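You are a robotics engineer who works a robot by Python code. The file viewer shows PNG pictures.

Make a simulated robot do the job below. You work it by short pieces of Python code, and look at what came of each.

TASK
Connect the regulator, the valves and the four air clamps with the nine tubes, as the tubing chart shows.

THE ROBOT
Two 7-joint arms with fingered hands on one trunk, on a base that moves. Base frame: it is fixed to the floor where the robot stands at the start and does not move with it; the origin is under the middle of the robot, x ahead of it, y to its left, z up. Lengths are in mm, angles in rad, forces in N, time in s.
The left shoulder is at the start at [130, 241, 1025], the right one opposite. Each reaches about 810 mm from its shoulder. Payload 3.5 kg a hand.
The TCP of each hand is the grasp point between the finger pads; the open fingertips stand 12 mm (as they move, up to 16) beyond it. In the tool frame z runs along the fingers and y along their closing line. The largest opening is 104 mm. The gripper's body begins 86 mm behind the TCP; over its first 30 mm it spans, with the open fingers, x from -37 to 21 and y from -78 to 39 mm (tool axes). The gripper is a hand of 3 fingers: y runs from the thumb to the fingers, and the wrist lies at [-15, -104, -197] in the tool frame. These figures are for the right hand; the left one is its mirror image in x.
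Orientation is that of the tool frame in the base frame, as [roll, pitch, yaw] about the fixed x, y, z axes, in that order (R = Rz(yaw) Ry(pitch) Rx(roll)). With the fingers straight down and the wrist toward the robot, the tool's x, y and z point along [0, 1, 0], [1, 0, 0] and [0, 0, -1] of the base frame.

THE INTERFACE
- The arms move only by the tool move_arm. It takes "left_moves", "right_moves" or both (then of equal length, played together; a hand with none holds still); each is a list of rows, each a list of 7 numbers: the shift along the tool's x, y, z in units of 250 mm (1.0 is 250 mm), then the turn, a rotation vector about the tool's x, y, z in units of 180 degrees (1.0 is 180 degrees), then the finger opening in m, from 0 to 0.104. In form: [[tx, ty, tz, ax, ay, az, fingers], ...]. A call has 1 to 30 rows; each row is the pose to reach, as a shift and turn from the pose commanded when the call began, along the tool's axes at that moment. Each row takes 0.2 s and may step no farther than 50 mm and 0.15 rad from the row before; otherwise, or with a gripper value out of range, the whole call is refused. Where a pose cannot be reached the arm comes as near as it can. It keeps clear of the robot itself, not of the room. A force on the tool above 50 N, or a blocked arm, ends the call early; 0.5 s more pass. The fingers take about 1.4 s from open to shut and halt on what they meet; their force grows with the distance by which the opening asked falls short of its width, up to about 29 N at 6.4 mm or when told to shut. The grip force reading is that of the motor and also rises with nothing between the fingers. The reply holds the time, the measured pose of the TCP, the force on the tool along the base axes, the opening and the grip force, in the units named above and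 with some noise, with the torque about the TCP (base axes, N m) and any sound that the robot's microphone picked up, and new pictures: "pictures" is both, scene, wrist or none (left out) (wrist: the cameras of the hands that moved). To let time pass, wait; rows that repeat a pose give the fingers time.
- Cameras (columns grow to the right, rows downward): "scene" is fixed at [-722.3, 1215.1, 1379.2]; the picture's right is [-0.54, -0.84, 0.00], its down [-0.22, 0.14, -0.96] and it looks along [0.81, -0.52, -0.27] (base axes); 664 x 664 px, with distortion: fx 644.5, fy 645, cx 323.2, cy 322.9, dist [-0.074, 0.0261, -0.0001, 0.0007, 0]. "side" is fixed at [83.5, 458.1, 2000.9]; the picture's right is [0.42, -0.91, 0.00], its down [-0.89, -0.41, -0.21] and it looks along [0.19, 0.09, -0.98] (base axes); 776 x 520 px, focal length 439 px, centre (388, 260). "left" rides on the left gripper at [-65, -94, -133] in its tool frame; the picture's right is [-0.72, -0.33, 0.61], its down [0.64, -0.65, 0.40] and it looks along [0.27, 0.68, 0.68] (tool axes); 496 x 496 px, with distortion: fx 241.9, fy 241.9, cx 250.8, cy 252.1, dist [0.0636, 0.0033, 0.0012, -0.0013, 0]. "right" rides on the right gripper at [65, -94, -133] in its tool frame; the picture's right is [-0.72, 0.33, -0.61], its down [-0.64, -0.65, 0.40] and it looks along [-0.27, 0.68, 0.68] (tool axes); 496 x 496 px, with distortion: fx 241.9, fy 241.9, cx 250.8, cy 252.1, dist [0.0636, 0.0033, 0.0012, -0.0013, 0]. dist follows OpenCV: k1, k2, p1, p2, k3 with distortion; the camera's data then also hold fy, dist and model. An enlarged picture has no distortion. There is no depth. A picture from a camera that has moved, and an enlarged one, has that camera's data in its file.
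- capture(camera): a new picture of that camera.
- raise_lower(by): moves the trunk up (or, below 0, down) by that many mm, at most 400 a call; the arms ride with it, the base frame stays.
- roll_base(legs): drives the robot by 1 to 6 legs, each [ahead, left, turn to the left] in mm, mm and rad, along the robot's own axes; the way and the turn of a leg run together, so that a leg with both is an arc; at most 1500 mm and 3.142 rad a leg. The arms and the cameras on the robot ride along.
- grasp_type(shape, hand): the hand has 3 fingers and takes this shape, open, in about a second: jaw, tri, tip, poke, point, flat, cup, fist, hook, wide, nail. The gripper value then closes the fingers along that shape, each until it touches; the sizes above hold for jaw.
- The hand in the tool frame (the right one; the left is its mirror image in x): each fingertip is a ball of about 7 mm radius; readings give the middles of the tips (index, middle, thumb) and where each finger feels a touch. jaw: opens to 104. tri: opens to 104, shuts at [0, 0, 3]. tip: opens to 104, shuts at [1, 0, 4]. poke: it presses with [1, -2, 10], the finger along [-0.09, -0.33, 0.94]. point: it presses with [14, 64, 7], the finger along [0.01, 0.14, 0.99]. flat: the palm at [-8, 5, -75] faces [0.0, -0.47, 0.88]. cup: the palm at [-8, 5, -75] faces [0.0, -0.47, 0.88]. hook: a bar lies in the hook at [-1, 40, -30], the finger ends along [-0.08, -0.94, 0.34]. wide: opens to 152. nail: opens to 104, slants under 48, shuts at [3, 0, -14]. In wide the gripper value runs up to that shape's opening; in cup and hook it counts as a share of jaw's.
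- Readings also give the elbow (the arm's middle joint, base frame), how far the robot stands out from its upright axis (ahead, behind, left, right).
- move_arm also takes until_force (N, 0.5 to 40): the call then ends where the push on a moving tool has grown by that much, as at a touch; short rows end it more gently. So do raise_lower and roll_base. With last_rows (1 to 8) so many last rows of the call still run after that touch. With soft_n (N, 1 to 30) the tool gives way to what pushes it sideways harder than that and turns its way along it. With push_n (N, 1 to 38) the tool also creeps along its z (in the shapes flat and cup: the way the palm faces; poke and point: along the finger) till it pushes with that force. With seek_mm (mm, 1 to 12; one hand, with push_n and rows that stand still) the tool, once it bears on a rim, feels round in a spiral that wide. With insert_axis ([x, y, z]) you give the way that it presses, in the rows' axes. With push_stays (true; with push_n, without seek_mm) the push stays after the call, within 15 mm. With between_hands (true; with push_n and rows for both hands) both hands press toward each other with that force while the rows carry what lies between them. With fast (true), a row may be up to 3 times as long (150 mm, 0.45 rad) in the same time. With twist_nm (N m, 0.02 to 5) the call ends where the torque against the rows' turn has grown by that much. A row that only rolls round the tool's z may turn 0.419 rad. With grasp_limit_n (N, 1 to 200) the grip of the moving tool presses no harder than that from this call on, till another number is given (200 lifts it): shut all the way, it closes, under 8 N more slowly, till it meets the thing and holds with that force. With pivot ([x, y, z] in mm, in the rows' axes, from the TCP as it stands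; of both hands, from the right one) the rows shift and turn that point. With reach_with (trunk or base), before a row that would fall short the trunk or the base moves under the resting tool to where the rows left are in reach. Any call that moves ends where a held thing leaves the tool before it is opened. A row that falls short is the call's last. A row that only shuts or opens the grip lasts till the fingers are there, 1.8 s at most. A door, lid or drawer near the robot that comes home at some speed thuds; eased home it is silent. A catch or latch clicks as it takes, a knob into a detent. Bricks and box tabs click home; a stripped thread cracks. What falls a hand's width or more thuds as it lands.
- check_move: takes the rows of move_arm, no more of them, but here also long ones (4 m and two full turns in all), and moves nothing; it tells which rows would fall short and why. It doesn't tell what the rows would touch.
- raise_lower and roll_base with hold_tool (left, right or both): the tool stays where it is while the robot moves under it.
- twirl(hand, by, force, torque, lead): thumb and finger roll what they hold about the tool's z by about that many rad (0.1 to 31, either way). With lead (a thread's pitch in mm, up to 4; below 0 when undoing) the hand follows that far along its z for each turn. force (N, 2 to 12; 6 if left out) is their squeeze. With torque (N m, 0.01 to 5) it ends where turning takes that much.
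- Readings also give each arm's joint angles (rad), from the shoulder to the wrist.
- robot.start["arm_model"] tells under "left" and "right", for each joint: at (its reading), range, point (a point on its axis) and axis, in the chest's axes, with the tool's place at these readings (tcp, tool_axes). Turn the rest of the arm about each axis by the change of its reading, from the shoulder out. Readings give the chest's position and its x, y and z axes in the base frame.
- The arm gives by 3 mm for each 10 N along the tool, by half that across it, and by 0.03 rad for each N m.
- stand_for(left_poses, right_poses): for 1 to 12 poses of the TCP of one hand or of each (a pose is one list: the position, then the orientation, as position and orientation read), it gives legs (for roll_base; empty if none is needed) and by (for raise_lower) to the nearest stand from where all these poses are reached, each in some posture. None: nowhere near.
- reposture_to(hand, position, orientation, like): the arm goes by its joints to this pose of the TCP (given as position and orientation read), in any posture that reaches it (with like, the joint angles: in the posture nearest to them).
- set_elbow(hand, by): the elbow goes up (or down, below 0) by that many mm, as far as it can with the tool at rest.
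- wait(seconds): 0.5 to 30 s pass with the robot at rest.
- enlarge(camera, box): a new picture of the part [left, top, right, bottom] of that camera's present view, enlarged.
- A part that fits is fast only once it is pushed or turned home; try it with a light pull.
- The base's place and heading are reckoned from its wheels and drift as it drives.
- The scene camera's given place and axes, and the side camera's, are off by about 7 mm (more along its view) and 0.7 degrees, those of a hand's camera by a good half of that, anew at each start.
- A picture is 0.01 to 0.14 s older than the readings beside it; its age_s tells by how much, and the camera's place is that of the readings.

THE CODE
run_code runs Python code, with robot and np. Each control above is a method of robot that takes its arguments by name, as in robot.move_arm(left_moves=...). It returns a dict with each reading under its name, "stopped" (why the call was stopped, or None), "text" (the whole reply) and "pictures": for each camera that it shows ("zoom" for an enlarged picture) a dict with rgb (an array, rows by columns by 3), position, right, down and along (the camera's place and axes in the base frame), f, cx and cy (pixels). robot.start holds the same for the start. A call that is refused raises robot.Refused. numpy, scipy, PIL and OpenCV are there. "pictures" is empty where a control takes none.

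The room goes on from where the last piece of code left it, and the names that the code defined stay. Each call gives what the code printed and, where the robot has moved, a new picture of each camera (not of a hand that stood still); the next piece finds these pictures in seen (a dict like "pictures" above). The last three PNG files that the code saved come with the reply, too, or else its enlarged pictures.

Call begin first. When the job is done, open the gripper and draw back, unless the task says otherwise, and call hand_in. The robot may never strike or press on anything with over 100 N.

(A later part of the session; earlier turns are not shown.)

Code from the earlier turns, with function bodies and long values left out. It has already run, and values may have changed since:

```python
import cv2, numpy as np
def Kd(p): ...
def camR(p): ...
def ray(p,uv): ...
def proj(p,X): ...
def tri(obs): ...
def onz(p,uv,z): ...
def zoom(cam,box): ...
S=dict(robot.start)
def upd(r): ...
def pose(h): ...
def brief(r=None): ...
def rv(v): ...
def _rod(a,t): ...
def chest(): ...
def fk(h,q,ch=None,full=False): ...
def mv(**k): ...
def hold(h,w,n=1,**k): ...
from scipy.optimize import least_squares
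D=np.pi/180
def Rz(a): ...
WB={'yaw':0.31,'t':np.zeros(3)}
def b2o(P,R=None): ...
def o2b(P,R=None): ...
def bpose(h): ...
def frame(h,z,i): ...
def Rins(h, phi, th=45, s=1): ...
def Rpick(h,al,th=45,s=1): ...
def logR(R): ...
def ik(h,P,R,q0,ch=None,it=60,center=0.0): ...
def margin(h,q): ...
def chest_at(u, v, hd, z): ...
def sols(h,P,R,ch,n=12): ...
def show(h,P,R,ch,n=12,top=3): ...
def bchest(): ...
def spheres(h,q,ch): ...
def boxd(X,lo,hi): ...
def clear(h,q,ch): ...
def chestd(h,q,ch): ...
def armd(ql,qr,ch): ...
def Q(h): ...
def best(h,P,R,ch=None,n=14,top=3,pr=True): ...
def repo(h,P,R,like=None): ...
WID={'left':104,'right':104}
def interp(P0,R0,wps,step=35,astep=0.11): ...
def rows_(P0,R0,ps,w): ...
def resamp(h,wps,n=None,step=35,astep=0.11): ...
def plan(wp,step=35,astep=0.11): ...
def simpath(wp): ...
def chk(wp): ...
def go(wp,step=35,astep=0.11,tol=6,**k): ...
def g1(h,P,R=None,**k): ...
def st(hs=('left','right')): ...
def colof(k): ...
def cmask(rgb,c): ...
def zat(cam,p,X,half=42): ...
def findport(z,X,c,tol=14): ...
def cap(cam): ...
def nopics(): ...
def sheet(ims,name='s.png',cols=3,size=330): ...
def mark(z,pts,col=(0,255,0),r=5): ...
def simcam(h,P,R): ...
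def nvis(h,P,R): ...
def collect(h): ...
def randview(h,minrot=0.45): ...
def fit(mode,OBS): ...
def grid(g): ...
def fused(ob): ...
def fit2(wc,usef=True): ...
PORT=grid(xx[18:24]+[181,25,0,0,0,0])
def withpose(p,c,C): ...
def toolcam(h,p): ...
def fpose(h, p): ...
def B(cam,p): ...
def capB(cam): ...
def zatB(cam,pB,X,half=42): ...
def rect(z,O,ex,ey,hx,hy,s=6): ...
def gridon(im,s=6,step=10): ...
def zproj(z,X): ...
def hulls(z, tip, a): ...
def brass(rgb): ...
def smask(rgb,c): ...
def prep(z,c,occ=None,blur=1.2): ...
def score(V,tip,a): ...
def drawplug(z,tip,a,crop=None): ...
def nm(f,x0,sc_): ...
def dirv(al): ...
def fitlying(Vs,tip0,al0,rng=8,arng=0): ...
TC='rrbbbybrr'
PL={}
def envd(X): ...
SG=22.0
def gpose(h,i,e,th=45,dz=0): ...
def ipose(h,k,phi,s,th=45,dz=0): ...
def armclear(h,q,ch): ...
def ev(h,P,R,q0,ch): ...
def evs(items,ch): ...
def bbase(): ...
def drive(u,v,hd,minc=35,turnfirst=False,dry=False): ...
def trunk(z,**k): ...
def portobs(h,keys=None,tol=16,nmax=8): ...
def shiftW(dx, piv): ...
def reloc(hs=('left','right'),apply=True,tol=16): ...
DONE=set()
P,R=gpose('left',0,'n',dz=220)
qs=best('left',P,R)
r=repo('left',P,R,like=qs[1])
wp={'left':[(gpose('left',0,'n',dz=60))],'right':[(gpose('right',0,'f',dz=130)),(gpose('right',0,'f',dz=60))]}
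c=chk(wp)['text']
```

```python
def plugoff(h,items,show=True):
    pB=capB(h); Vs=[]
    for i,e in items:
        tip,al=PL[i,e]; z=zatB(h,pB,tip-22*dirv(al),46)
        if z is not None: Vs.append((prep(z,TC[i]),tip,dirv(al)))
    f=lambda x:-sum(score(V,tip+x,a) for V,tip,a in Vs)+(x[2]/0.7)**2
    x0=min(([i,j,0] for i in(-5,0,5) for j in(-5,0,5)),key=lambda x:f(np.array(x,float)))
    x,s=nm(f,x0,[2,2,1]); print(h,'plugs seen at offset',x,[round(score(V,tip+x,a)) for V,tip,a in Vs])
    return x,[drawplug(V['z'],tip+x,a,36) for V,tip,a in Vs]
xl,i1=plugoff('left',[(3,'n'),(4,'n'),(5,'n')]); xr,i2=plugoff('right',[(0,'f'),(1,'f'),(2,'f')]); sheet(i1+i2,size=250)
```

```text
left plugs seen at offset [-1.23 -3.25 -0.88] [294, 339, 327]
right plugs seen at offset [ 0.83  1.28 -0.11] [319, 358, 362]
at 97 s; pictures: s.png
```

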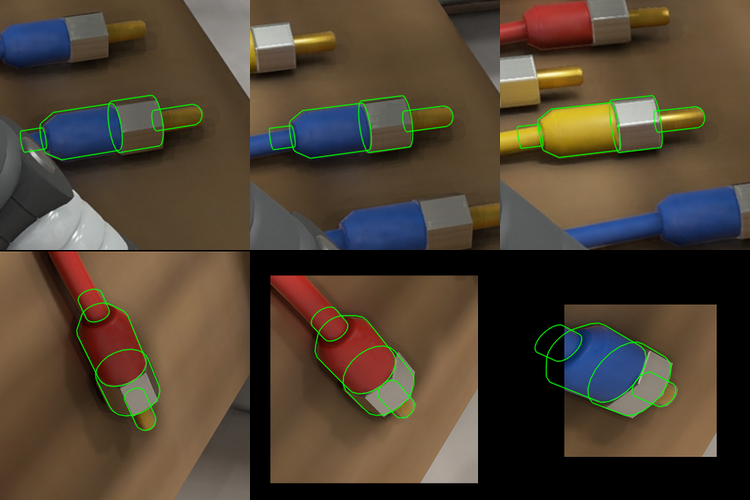

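```python
PC=np.array([0,-1.5,3.4])
def gpose(h,i,e,th=45,dz=0,off=(0,0,0)):
    tip,al=PL[i,e]; s=1 if e=='n' else -1; R=Rpick(h,al,th,s)
    return tip-SG*dirv(al)+[off[0],off[1],dz]-R@PC,R
def ipose(h,k,phi,s,th=45,dz=0):
    R=Rins(h,phi,th,s); return PORT[k]+[0,0,SG-14+dz]-R@PC,R
def pinch(h):
    P,R=bpose(h); return P+R@PC
def rel(h,d,n=None,step=4,**k):
    P,R=bpose(h); d=np.array(d,float); n=n or max(1,int(np.ceil(np.linalg.norm(d)/step)))
    return mv(**{h+'_moves':rows_(P,R,[(P+d*t,R) for t in np.arange(1,n+1)/n],WID[h])},**k)
offL=(-1,-1.5); offR=(0.8,1.3)
go({'left':[gpose('left',0,'n',dz=12,off=offL)],'right':[gpose('right',0,'f',dz=12,off=offR)]},step=15)
for h in('left','right'):
    r=rel(h,[0,0,-16],step=1.5,until_force=2.5); print(h,r['stopped'],pinch(h),S[h+'_contact_force'],S[h+'_fingertips'],{k:v for k,v in r.items() if 'touch' in k})
st()
def zh(h,Xt=(0,0,5),half=60):
    pT=toolcam(h,cap(h)); return zatB(h,pT,np.array(Xt,float),half)
sheet([zh('left')['rgb'],zh('right')['rgb']],size=450)
```

```text
left stopped in row 8 (left hand): the force on the tool changed by as much as was asked; the commanded pose now lies on the row's line, as far along as the tool got [362.55 331.25 849.04] [-0.4, 0.1, 1.7] [[0.5, 21.9, 4.6], [9.3, -4.0, -47.3], [0.1, -23.9, 3.4]] {'left_touch': [[4.8, 22.9, 12.3], None, [6.2, -25.4, 11.9]]}
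right stopped in row 11 (right hand): the force on the tool changed by as much as was asked; the commanded pose now lies on the row's line, as far along as the tool got [808.45 337.05 849.14] [-0.3, -0.5, 0.9] [[0.3, 22.7, 4.0], [-8.4, -4.3, -47.3], [0.4, -23.3, 2.9]] {'left_touch': [None, None, [6.2, -24.4, 11.4]], 'right_touch': [[2.9, 24.0, 12.0], None, None]}
left [365.8 328.7 852.7] F [-0.9, 0.2, 1.2] w 28.5 g 0.1 q [ 1.22  0.06 -1.4   1.23  2.01 -1.51 -0.57] m0.46 c20
right [806.  338.5 851.5] F [-0.3, -0.5, 0.9] w 30.1 g 0.1 q [ 1.23  0.56 -1.2   1.19  1.   -0.53 -0.85] m0.96 c22
at 103 s; pictures: scene, right, left, side, s.png
```

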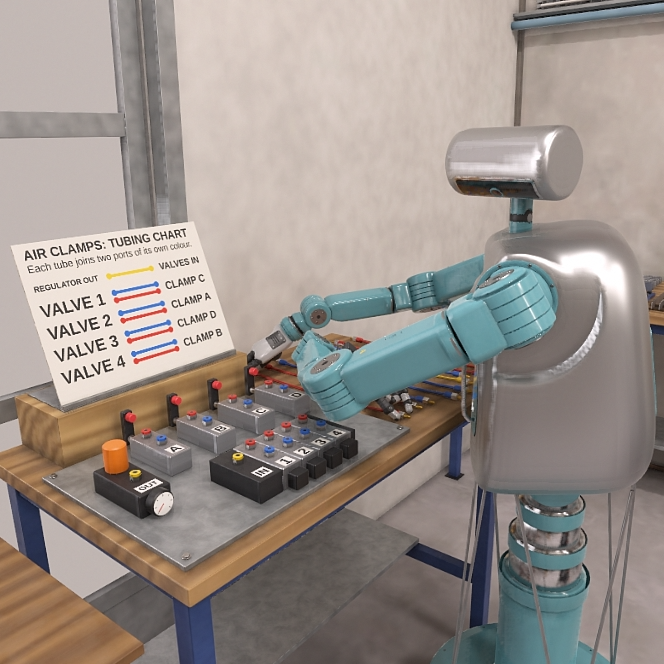

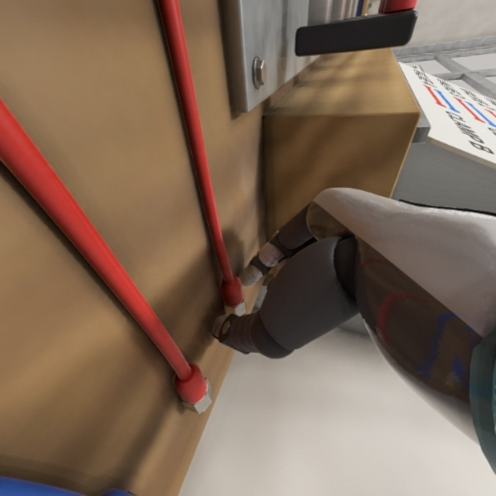

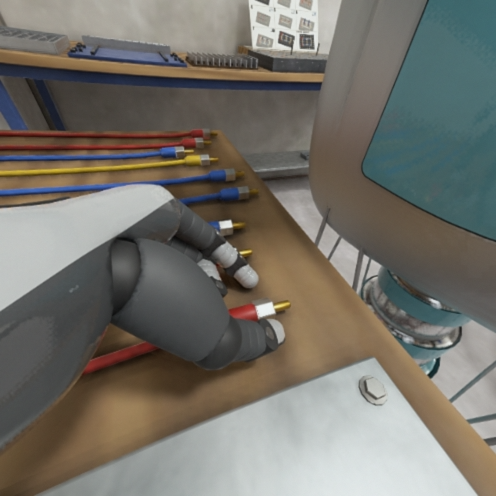

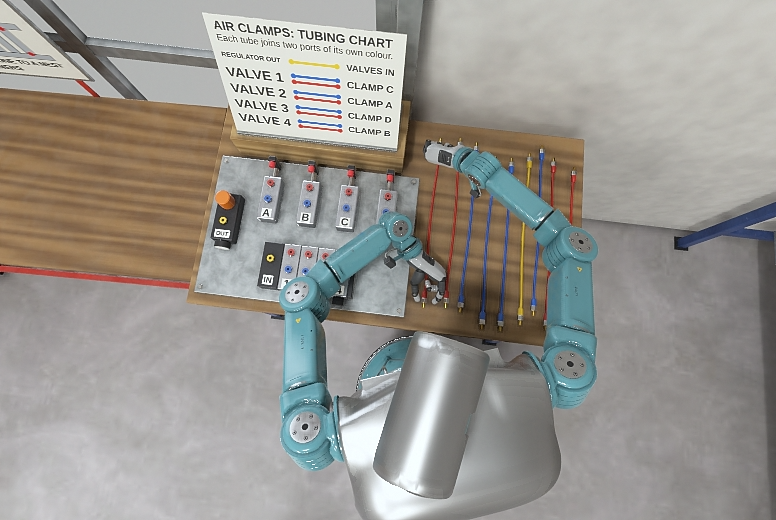

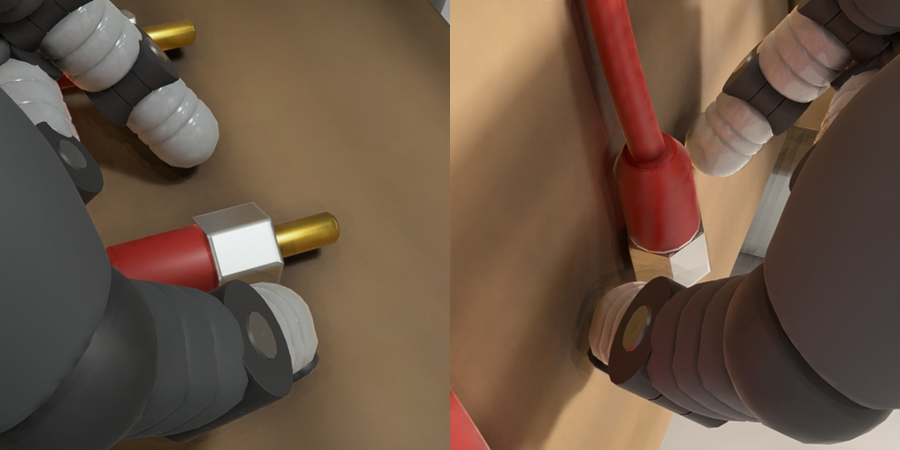

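```python
rel('left',[0,1.8,0.3]); rel('right',[-0.5,-2,0.3])
WID['left']=WID['right']=0
r=mv(left_moves=[[0]*7]*3,right_moves=[[0]*7]*3); st()
def tch():
    for h in('left','right'): print(' ',h,'tips',S[h+'_fingertips'][0],S[h+'_fingertips'][2],'touch',S.get(h+'_touch'))
_upd=upd
def upd(r):
    if 'left_position' in r:
        for h in('left','right'): S.pop(h+'_touch',None)
    return _upd(r)
tch(); print(r['stopped'],pinch('left'),pinch('right'))
sheet([zh('left')['rgb'],zh('right')['rgb']],size=450)
```

```text
left [364.  330.3 855.3] F [0.0, 0.8, 4.9] w 6.1 g 28.7 q [ 1.22  0.06 -1.4   1.23  2.02 -1.51 -0.57] m0.46 c21
right [804.7 338.2 857.5] F [-0.2, 3.0, 11.4] w 6.9 g 28.4 q [ 1.23  0.57 -1.19  1.21  0.99 -0.53 -0.85] m0.97 c28
  left tips [-1.9, 5.6, 2.4] [-1.4, -9.2, 1.1] touch [[0.2, 4.7, 7.4], None, [0.7, -6.7, 4.3]]
  right tips [2.3, 2.4, 0.7] [-4.5, -4.9, 0.1] touch [[3.1, 0.0, 4.0], None, [-2.6, -6.6, 6.0]]
None [361.55 331.76 852.94] [807.12 336.76 855.15]
at 107 s; pictures: scene, right, left, side, s.png
```

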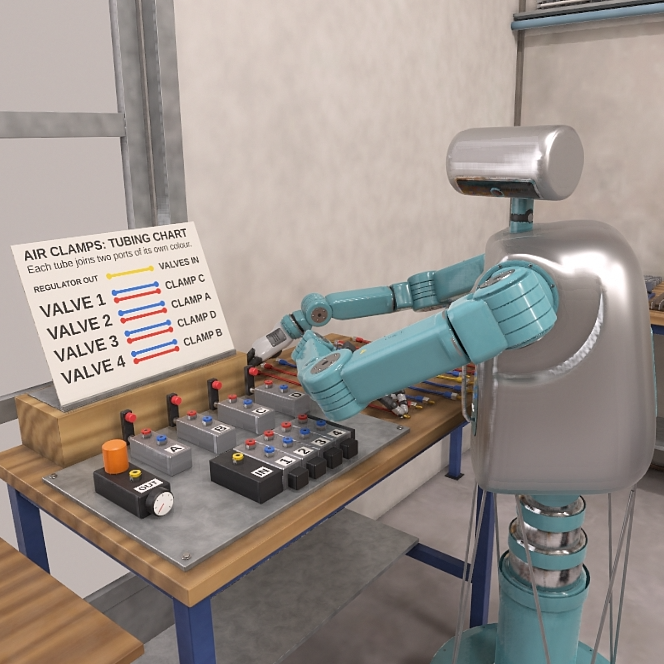

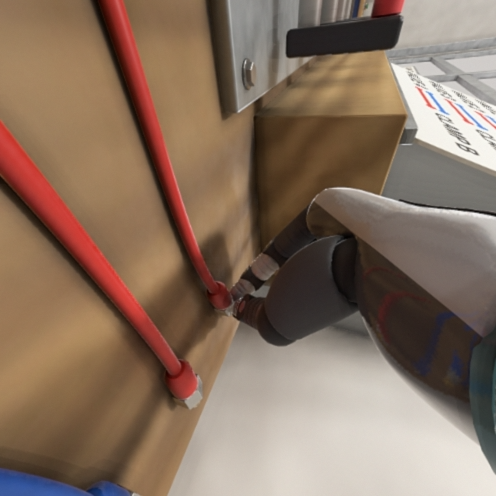

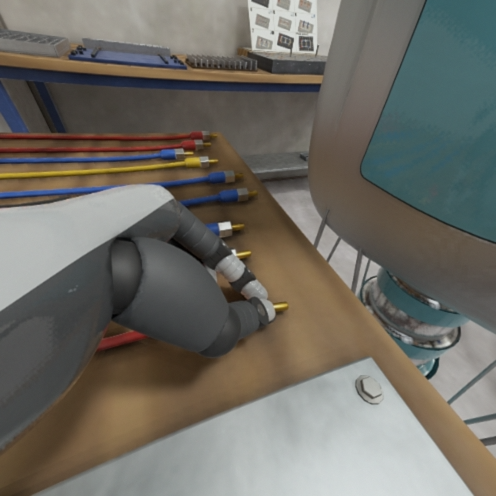

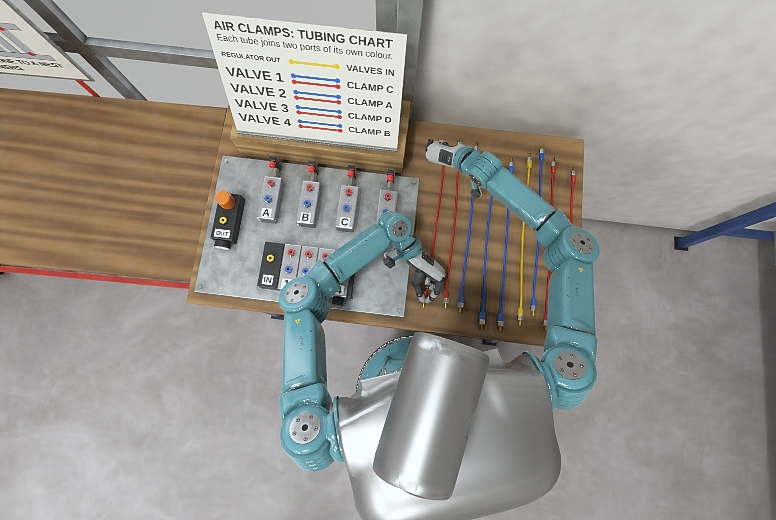

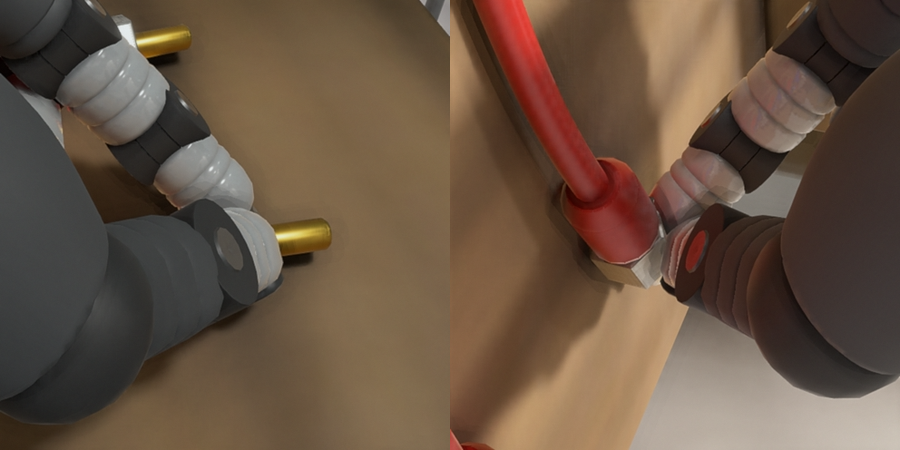

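```python
WID['left']=WID['right']=28
P,R=bpose('left');P2,R2=bpose('right')
r=mv(left_moves=rows_(P,R,[(P+[0,0,1],R)]*3,28),right_moves=rows_(P2,R2,[(P2+[0,0,1],R2)]*3,28)); rel('right',[0,0,15]); st(); tch()
def lying_from_hand(h,i,e,rng=4):
    pB=capB(h); tip,al=PL[i,e]; z=zatB(h,pB,tip-22*dirv(al),60); t,a,s=fitlying([prep(z,TC[i])],tip,al,rng); print(h,'plug',t,round(a,1),round(s),'nut',t-SG*dirv(a),'pinch',pinch(h)); return t,a,drawplug(z,t,dirv(a),36)
t,a,im=lying_from_hand('left',0,'n'); t2,a2,im2=lying_from_hand('right',0,'f'); sheet([im,im2])
```

```text
left [364.9 331.  854.1] F [0.1, 0.9, 0.2] w 28.5 g 0.1 q [ 1.22  0.07 -1.4   1.23  2.01 -1.51 -0.57] m0.47 c21
right [805.2 336.8 866.3] F [0.1, -0.5, 1.6] w 28.3 g 0.1 q [ 1.24  0.58 -1.18  1.24  1.   -0.56 -0.84] m0.99 c39
  left tips [0.4, 21.0, 3.4] [0.6, -21.7, 3.4] touch None
  right tips [0.2, 20.8, 3.7] [-0.1, -21.0, 3.0] touch None
left plug [341.13 332.68 846.2 ] 173.3 109 nut [362.98 330.1  846.2 ] pinch [362.51 332.52 851.74]
right plug [829.92 295.66 846.2 ] -7.0 313 nut [808.09 298.35 846.2 ] pinch [807.6  335.33 863.94]
at 110 s; pictures: scene, right, left, side, s.png
```

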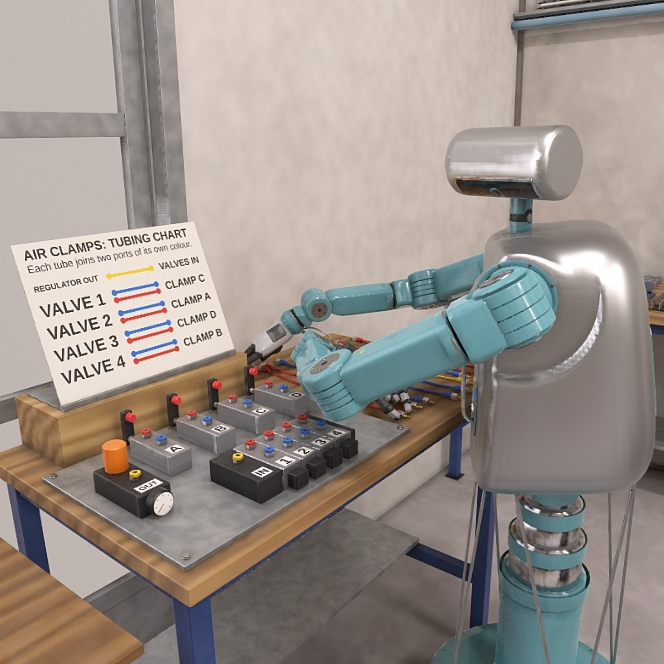

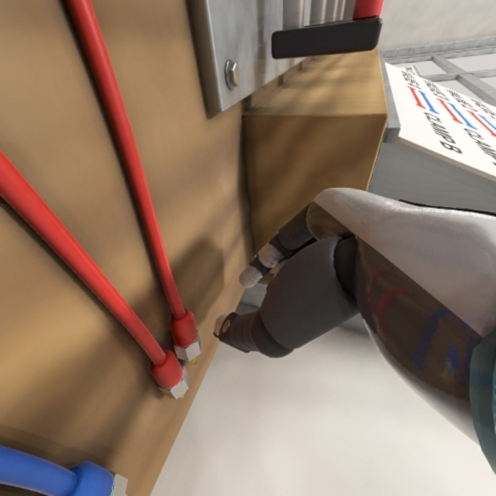

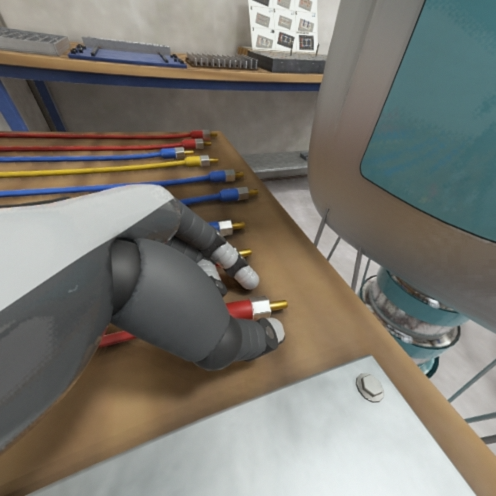

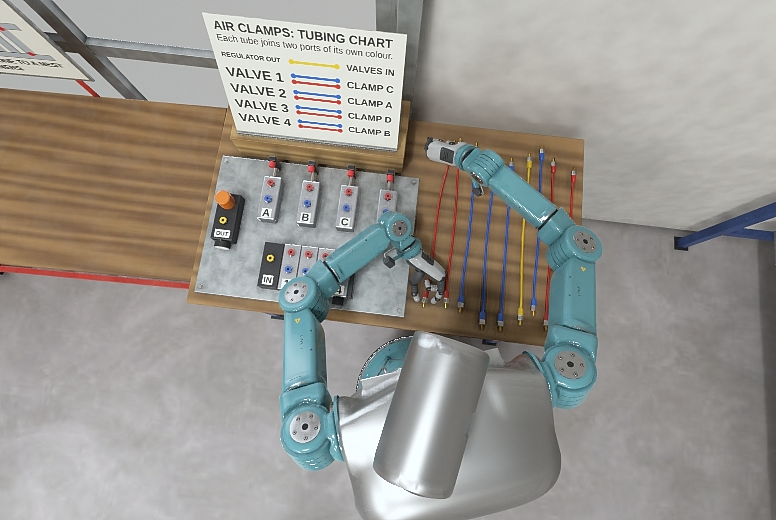

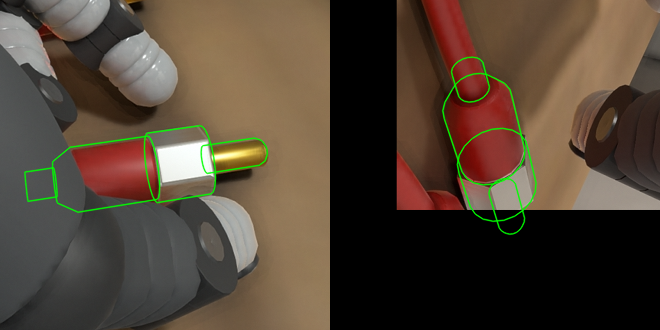

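```python
rel('right',[-20,0,40],step=15)
r=rel('left',[0,-0.5,-7],step=1,until_force=3); print(pinch('left'),S['left_contact_force']); tch()
for w in(22,17,12,0):
    WID['left']=w; r=hold('left',w,2,grasp_limit_n=6); print(w,'pinch',pinch('left'),'F',S['left_contact_force'],'w',S['left_width'],'g',S['left_grip_force'],S['left_fingertips'][0],S['left_fingertips'][2],S.get('left_touch'))
sheet([zh('left')['rgb']],size=450)
```

```text
[362.66 331.63 849.94] [0.1, 0.0, 0.0]
  left tips [0.4, 21.0, 3.4] [0.6, -21.7, 3.4] touch [None, None, [4.9, -24.4, 11.2]]
  right tips [0.2, 20.8, 3.7] [-0.1, -21.0, 3.0] touch None
22 pinch [361.82 330.64 849.14] F [-0.1, 0.6, 1.7] w 22.2 g 0.1 [0.1, 17.5, 3.9] [-0.2, -18.1, 2.6] [None, None, [4.3, -19.1, 11.7]]
17 pinch [361.6  330.6  849.04] F [-0.5, 0.1, 0.5] w 18.5 g 4.0 [-1.8, 12.5, 2.9] [0.0, -13.2, 2.4] [[1.3, 7.6, 3.6], None, [2.4, -7.3, 5.2]]
12 pinch [361.73 330.67 849.04] F [0.0, 0.6, 0.4] w 16.5 g 4.7 [-0.5, 12.0, 3.1] [1.0, -11.3, 2.1] [[1.8, 7.5, 3.8], None, [1.5, -7.0, 3.0]]
0 pinch [361.76 330.76 849.14] F [1.2, 0.2, 0.8] w 14.5 g 6.3 [-0.5, 12.0, 3.1] [-0.6, -11.0, 2.1] [[0.8, 7.7, 4.4], None, [1.2, -5.6, 4.7]]
at 117 s; pictures: scene, right, left, side, s.png
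```

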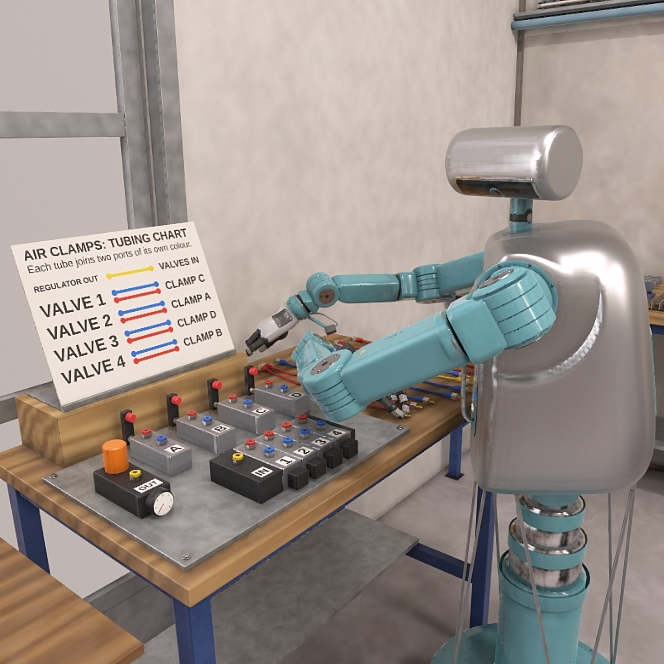

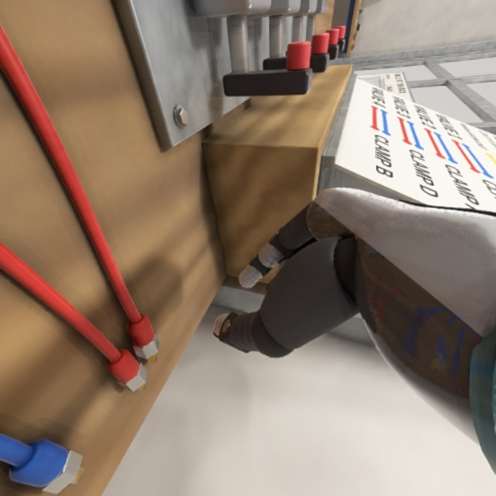

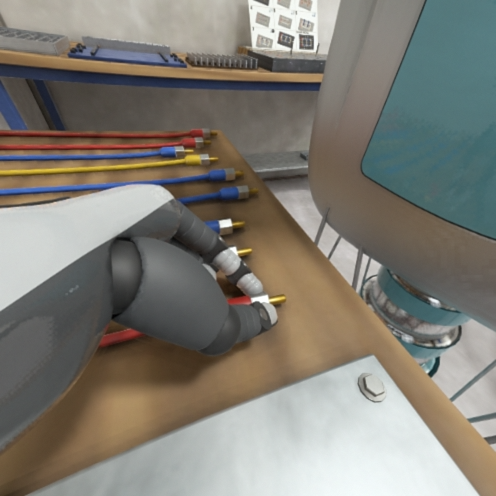

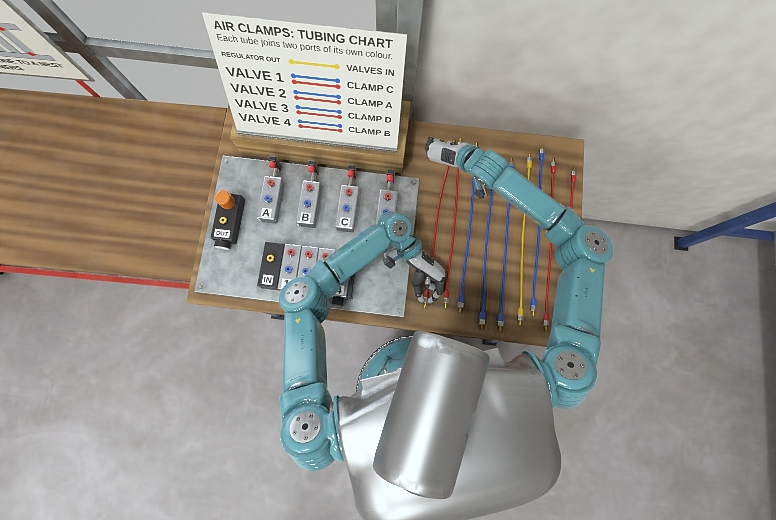

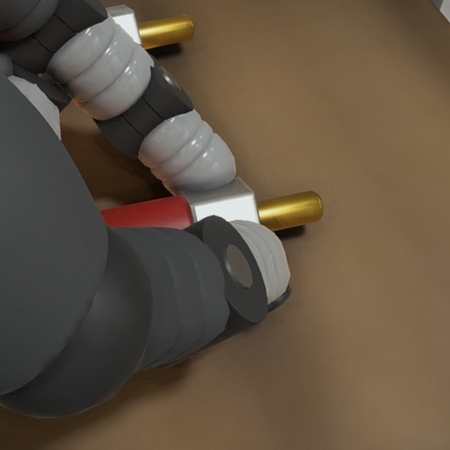

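```python
rel('left',[0,0,8],step=4); ims=[]
for f in(6,10,14):
    r=hold('left',0,3,grasp_limit_n=f); print(f,r['stopped'],'pinch',pinch('left'),'F',S['left_contact_force'],'w',S['left_width'],'g',S['left_grip_force'],S['left_fingertips'][0],S['left_fingertips'][2],S.get('left_touch'))
    ims.append(zh('left',half=42)['rgb'])
    if S['left_width']<10.5: break
sheet(ims)
```

```text
6 None pinch [362.46 330.33 857.74] F [-0.3, 0.3, 1.5] w 10.2 g 3.2 [-1.0, 8.2, 2.8] [-1.5, -6.9, 1.5] [[1.6, 5.1, 6.0], None, [2.8, -2.1, 6.0]]
at 119 s; pictures: scene, left, side, s.png
```

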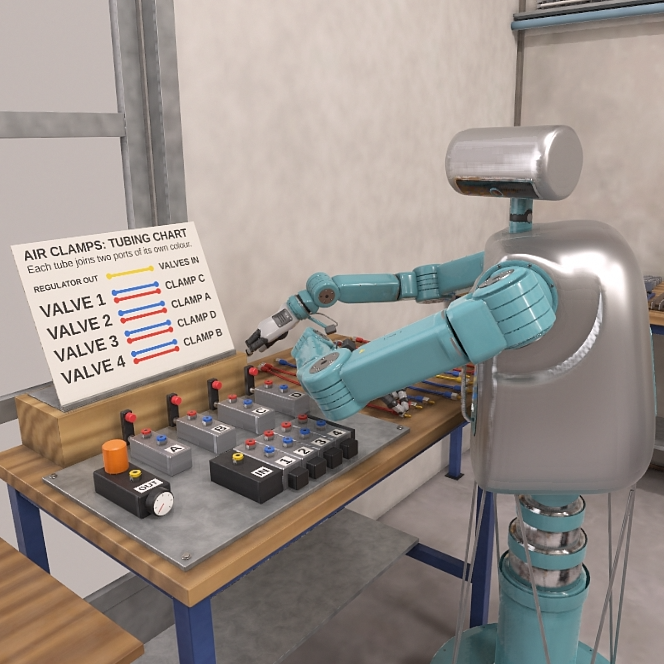

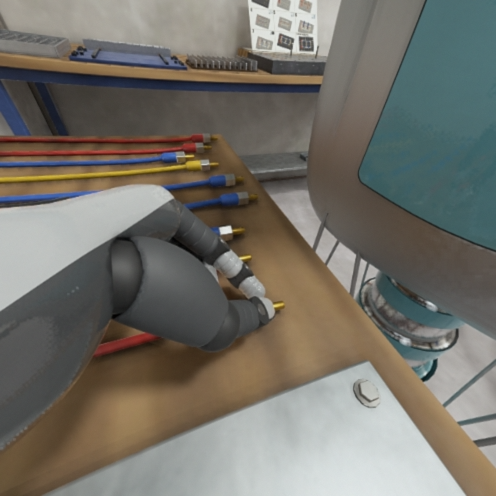

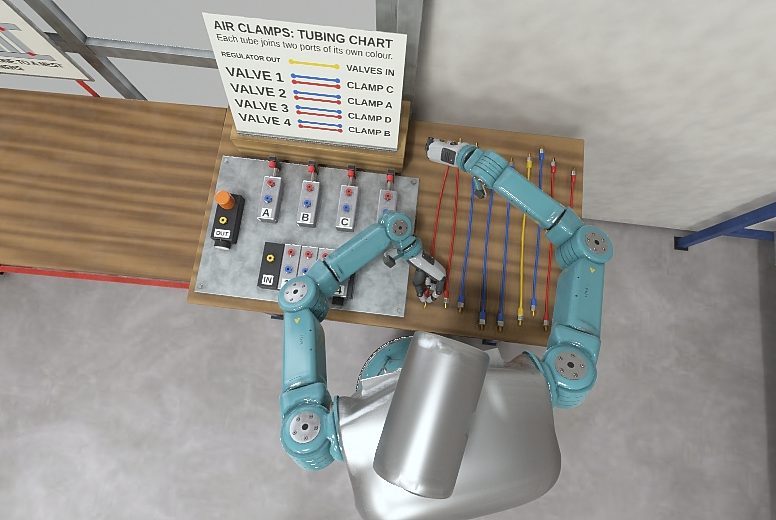

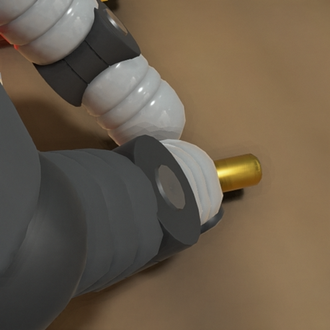

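```python
rel('left',[0,0,30],step=8); WID['left']=30; g1('left',*gpose('left',0,'n',th=0,dz=110))
upd(robot.grasp_type(shape='nail',hand='left'))
for w in(48,36,26,20,14,8):
    WID['left']=w; hold('left',w,3,grasp_limit_n=200); print(w,S['left_width'],S['left_fingertips'])
pB=capB('side'); ims=[]
for i,e in((0,'f'),):
    z=zatB('side',pB,[810,290,846],44); ims.append(z['rgb'])
sheet(ims,size=500); st()
```

```text
48 48.4 [[-0.3, 30.9, -13.8], [9.1, -4.3, -47.1], [-1.2, -32.6, -13.3]]
36 36.3 [[-2.2, 25.5, -13.9], [9.1, -4.3, -47.1], [-1.9, -25.6, -14.7]]
26 26.2 [[-2.2, 19.8, -14.4], [9.1, -4.3, -47.1], [-1.7, -20.4, -14.7]]
20 19.5 [[-2.5, 16.7, -14.2], [9.1, -4.3, -47.1], [-2.6, -17.0, -15.2]]
14 14.4 [[-3.2, 14.1, -13.9], [9.1, -4.3, -47.1], [-3.1, -14.1, -15.8]]
8 8.2 [[-4.0, 10.6, -13.5], [9.1, -4.3, -47.1], [-1.5, -12.2, -15.2]]
left [363.7 332.  960.9] F [0.2, 0.2, 1.0] w 8.2 g 0.0 q [ 1.46  0.32 -1.3   2.09  1.55 -1.22 -0.21] m0.42 c128
right [784.3 336.4 907. ] F [-0.6, 0.5, -0.5] w 28.3 g 0.0 q [ 1.26  0.65 -1.15  1.42  0.92 -0.68 -0.71] m1.05 c46
at 132 s; pictures: scene, left, side, s.png
```

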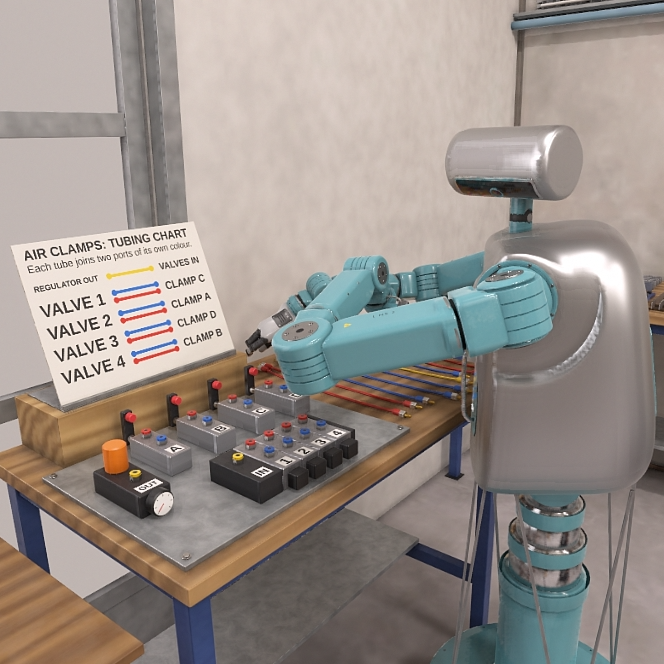

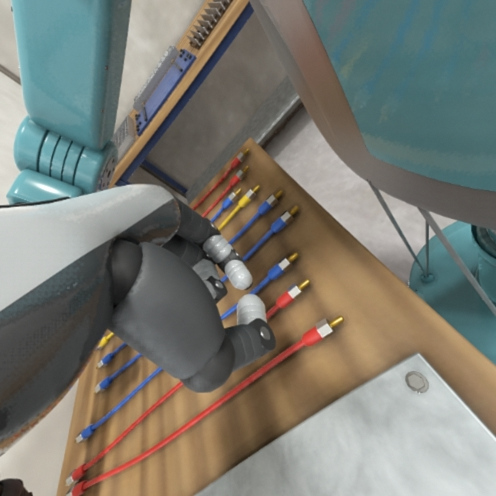

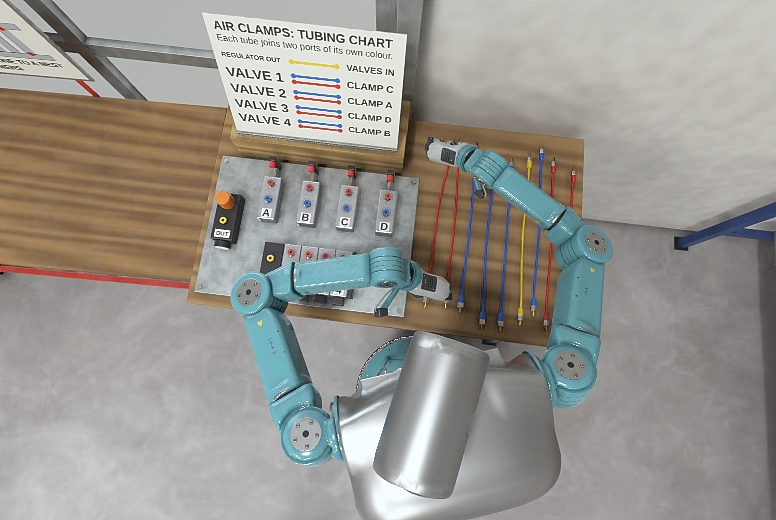

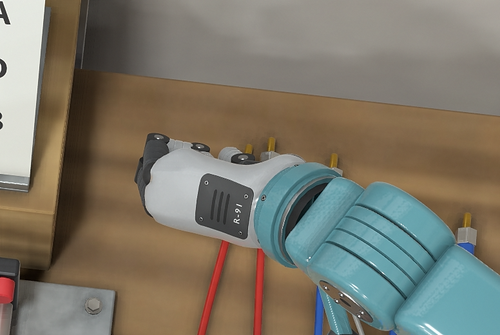

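```python
R=Rins('left',133,106,-1); wp={'left':[([420,480,1020],None),([560,640,1020],R)]}
simpath(wp); c=chk(wp)['text']; print(c.split('\n')[0])
ims=[]
def prof(h='left'):
    P,R=bpose(h); pB=capB('scene'); z=zatB('scene',pB,P+R@[0,0,-15],40); im=rect(z,P+R@[0,0,-15],R[:,1],R[:,2],45,35,5.5); return gridon(im,11,5) if 0 else im
if c.startswith('every') and go(wp):
    for sh in('nail','tip','jaw','tri'):
        upd(robot.grasp_type(shape=sh,hand='left')); WID['left']=14; hold('left',14,4); upd(robot.wait(seconds=0.5)); print(sh,S['left_width'],S['left_fingertips']); ims.append(prof())
    sheet(ims,cols=2,size=495)
```

```text
sim left marg 0.23 clear 132 chest 86 err 0.0 [ 1.9   0.39 -1.62  1.51  1.04 -1.78  1.35]
  arms 215 rows 27
every row is in reach
nail 14.2 [[-3.9, 15.1, -14.3], [9.1, -4.3, -47.1], [-2.1, -15.2, -15.4]]
tip 14.8 [[-1.9, 13.7, 3.7], [9.8, -3.7, -46.9], [0.2, -14.9, 1.5]]
jaw 13.4 [[-5.0, 14.6, 3.9], [10.3, 14.2, 3.8], [-0.1, -15.5, 2.2]]
tri 13.9 [[-9.0, 14.2, 4.6], [8.9, 14.2, 4.3], [0.2, -15.2, 3.6]]
at 154 s; pictures: scene, left, side, s.png
```

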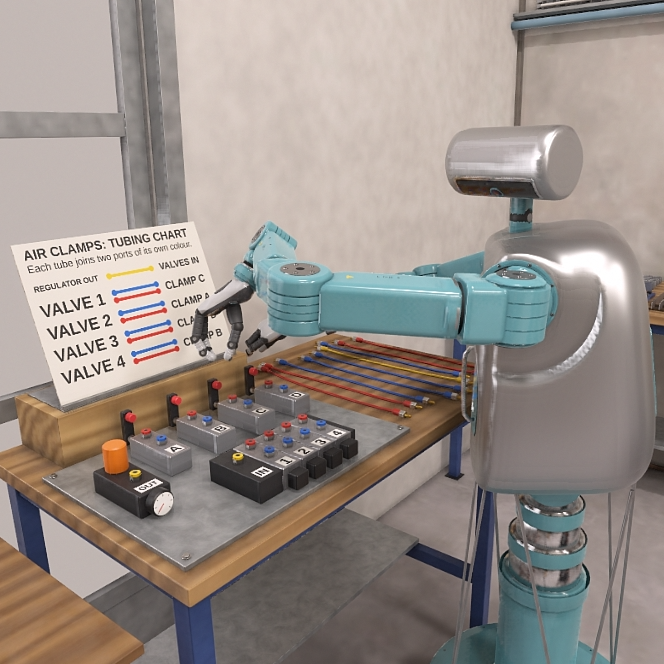

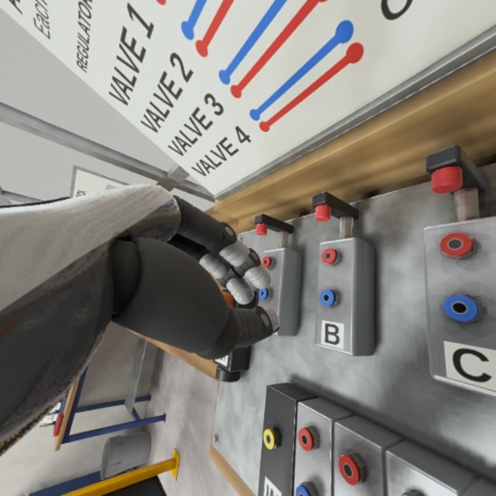

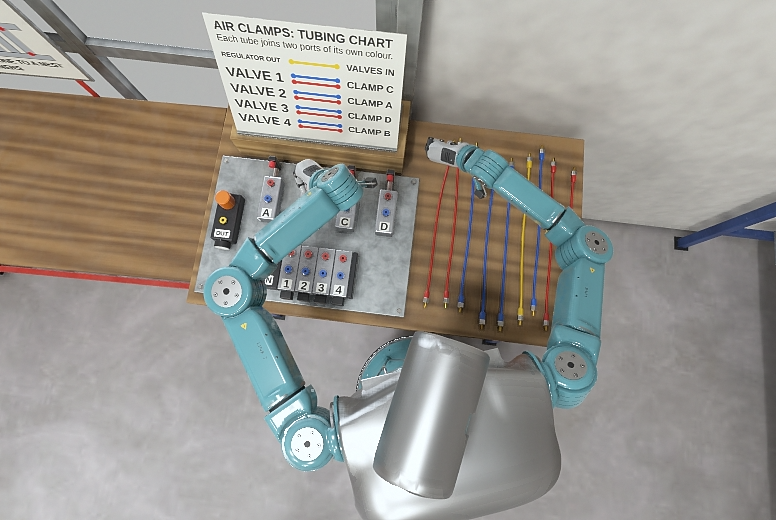

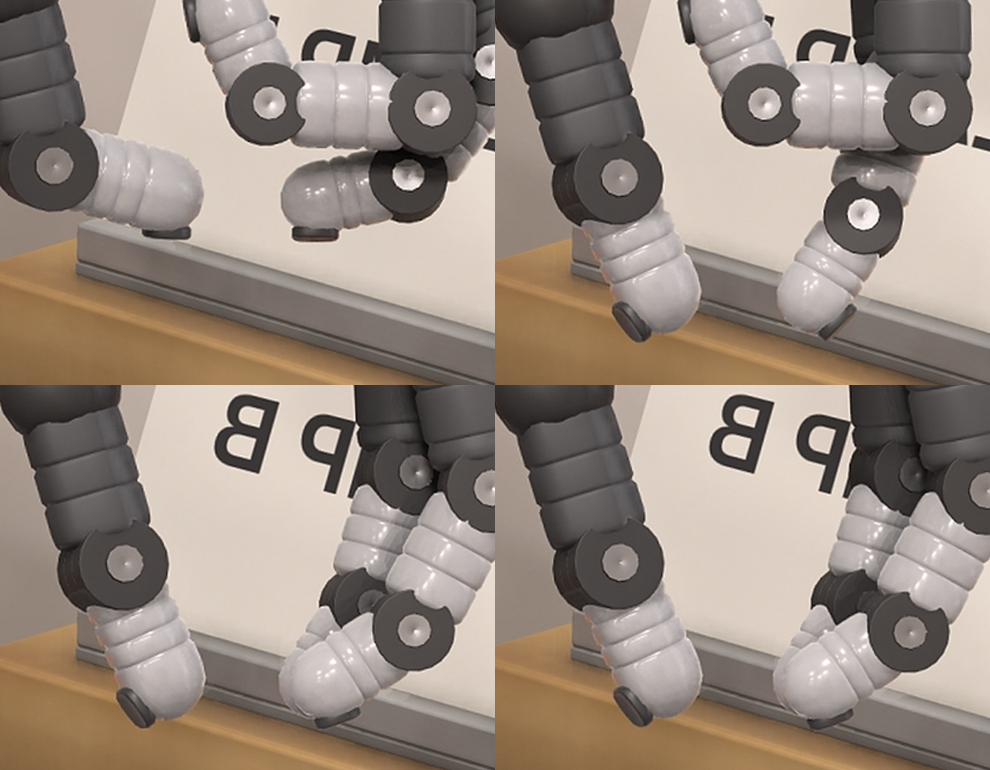

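```python
def sidefit(i,e,rng=8,arng=0,t0=None,al0=None):
    pB=capB('side'); tip,al=PL[i,e]
    if t0 is not None: tip=np.array(t0,float); al=al0
    z=zatB('side',pB,tip-22*dirv(al),44); t,a,s=fitlying([prep(z,TC[i])],tip,al,rng,arng); print('side',i,e,t,round(a,1),round(s))
    if s>250: PL[i,e]=(t,a)
    return drawplug(z,t,dirv(a),32)
im=sidefit(0,'n')
upd(robot.grasp_type(shape='nail',hand='left')); WID['left']=26; hold('left',26,2)
PCS={'nail':lambda h:np.array([2.5 if h=='right' else -2.5,0,-14.8]),'tip':lambda h:np.array([0,-0.5,3.]),'jaw':lambda h:np.array([-1 if h=='right' else 1,-0.5,3.2]),'tri':lambda h:np.array([0,-0.5,4.])}
def pc(h): return PCS[S[h+'_shape']](h)
def pinch(h):
    P,R=bpose(h); return P+R@pc(h)
def gpose(h,i,e,th=45,dz=0,off=(0,0,0),sg=30,s=None):
    tip,al=PL[i,e]; s=s or (1 if e=='n' else -1); R=Rpick(h,al,th,s)
    return tip-sg*dirv(al)+[off[0],off[1],dz]-R@pc(h),R
P,R=gpose('left',0,'n',0,dz=60)
wp={'left':[([420,480,1020],Rins('left',100,80,-1)),(P+[0,0,40],R),(P,R)]}; simpath(wp)
if go(wp):
    t,a,im2=lying_from_hand('left',0,'n'); sheet([im,im2]); st(['left'])
```

```text
side 0 n [341.83 329.73 846.2 ] 176.5 394
  sim left marg 0.10 clear 73 chest 58 err 0.0 [ 1.49  0.32 -1.56  1.98  1.56 -0.99 -0.39]
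  arms 203 rows 25
left plug [341.85 329.02 846.2 ] 176.8 348 nut [363.82 327.79 846.2 ] pinch [372.32 328.44 907.43]
left [374.8 328.2 892.6] F [-0.3, 0.1, -0.3] w 26.1 g 0.1 q [ 1.44  0.32 -1.5   1.99  1.53 -1.05 -0.39] m0.53 c74
at 164 s; pictures: scene, left, side, s.png
```

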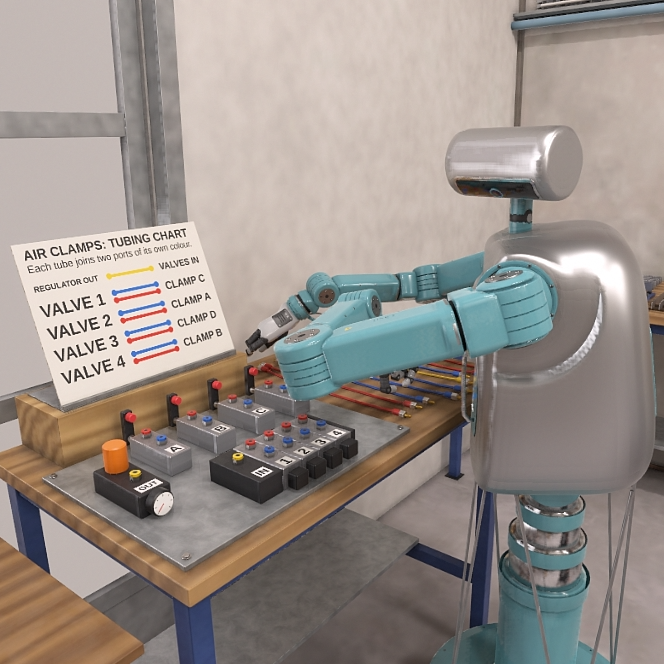

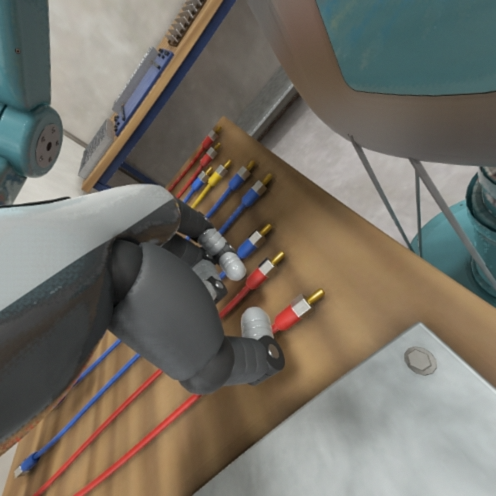

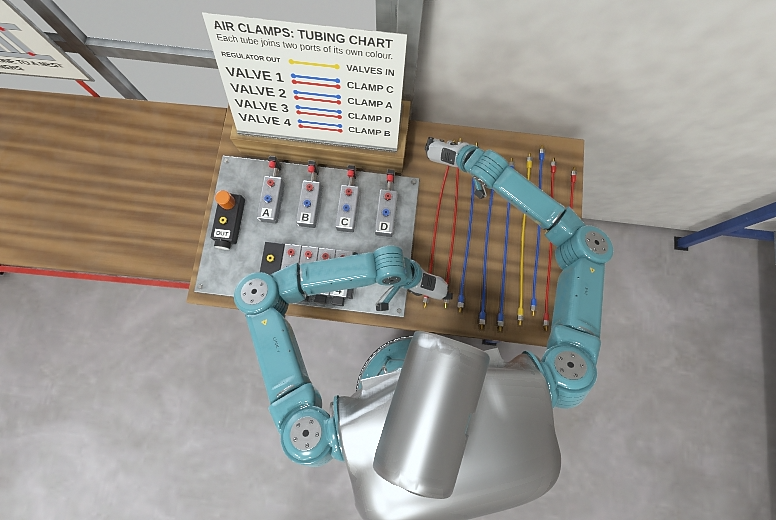

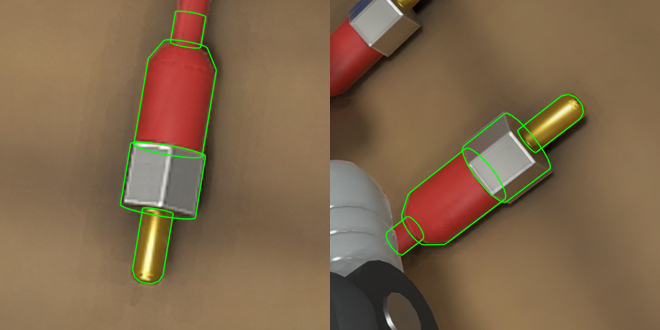

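```python
def rep(h,tag=''):
    t=S[h+'_fingertips']; print(tag,'t',S['time'],'pinch',pinch(h).round(1),'F',S[h+'_contact_force'],'w',S[h+'_width'],'g',S[h+'_grip_force'],t[0],t[1] if S[h+'_shape'] in('jaw','tri') else '',t[2],'T',S.get(h+'_touch'))
g1('left',*gpose('left',0,'n',0,dz=8,off=(0,-0.5)),step=15)
r=rel('left',[0,0,-10],step=1,until_force=3); rep('left',r['stopped'] and 'touch')
r=hold('left',26,3,push_n=3); rep('left','push')
WID['left']=0; r=hold('left',0,2,push_n=3,grasp_limit_n=5); rep('left','shut')
ims=[zh('left',(0,0,-12),42)['rgb']]
r=rel('left',[0,0,8],step=8); rep('left','lift'); ims.append(zh('left',(0,0,-12),42)['rgb'])
for k in range(2):
    upd(robot.wait(seconds=3)); rep('left','wait')
ims.append(zh('left',(0,0,-12),42)['rgb']); sheet(ims)
```

```text
touch t 167.2 pinch [370.7 325.5 847.4] F [-0.3, 0.1, 1.1] w 26.3 g 0.1 [-1.4, 20.4, -14.2]  [-2.7, -20.9, -14.9] T [[-6.3, 15.8, -6.8], None, None]
push t 168.0 pinch [370.6 325.5 847.7] F [-0.1, 0.6, 2.5] w 25.9 g 0.1 [-1.4, 20.4, -14.2]  [-2.7, -20.9, -14.9] T [[-5.7, 16.0, -6.4], None, None]
shut t 169.4 pinch [370.9 325.5 847.1] F [1.7, 0.1, 3.0] w 11.4 g 5.0 [-4.0, 11.8, -13.7]  [-3.3, -13.4, -14.9] T [[-5.8, 10.1, -10.8], None, [-4.8, -8.6, -13.8]]
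lift t 170.1 pinch [370.2 326.  854.6] F [0.5, 0.0, -0.2] w 9.5 g 2.8 [-3.1, 10.0, -13.9]  [-1.6, -14.6, -16.1] T [[-5.3, 5.5, -14.3], None, [-4.0, -7.5, -13.8]]
wait t 173.1 pinch [370.2 325.8 854.6] F [-0.9, -0.8, 0.1] w 9.6 g 2.4 [-3.1, 10.0, -13.9]  [-1.6, -14.6, -16.1] T [[-4.5, 6.1, -13.9], None, [-3.9, -8.0, -14.1]]
wait t 176.1 pinch [370.2 325.8 854.6] F [0.9, -0.3, 0.0] w 9.6 g 2.6 [-3.1, 10.0, -13.9]  [-1.6, -14.6, -16.1] T [[-4.8, 6.2, -13.9], None, [-5.0, -8.3, -14.3]]
at 176 s; pictures: scene, left, side, s.png
```

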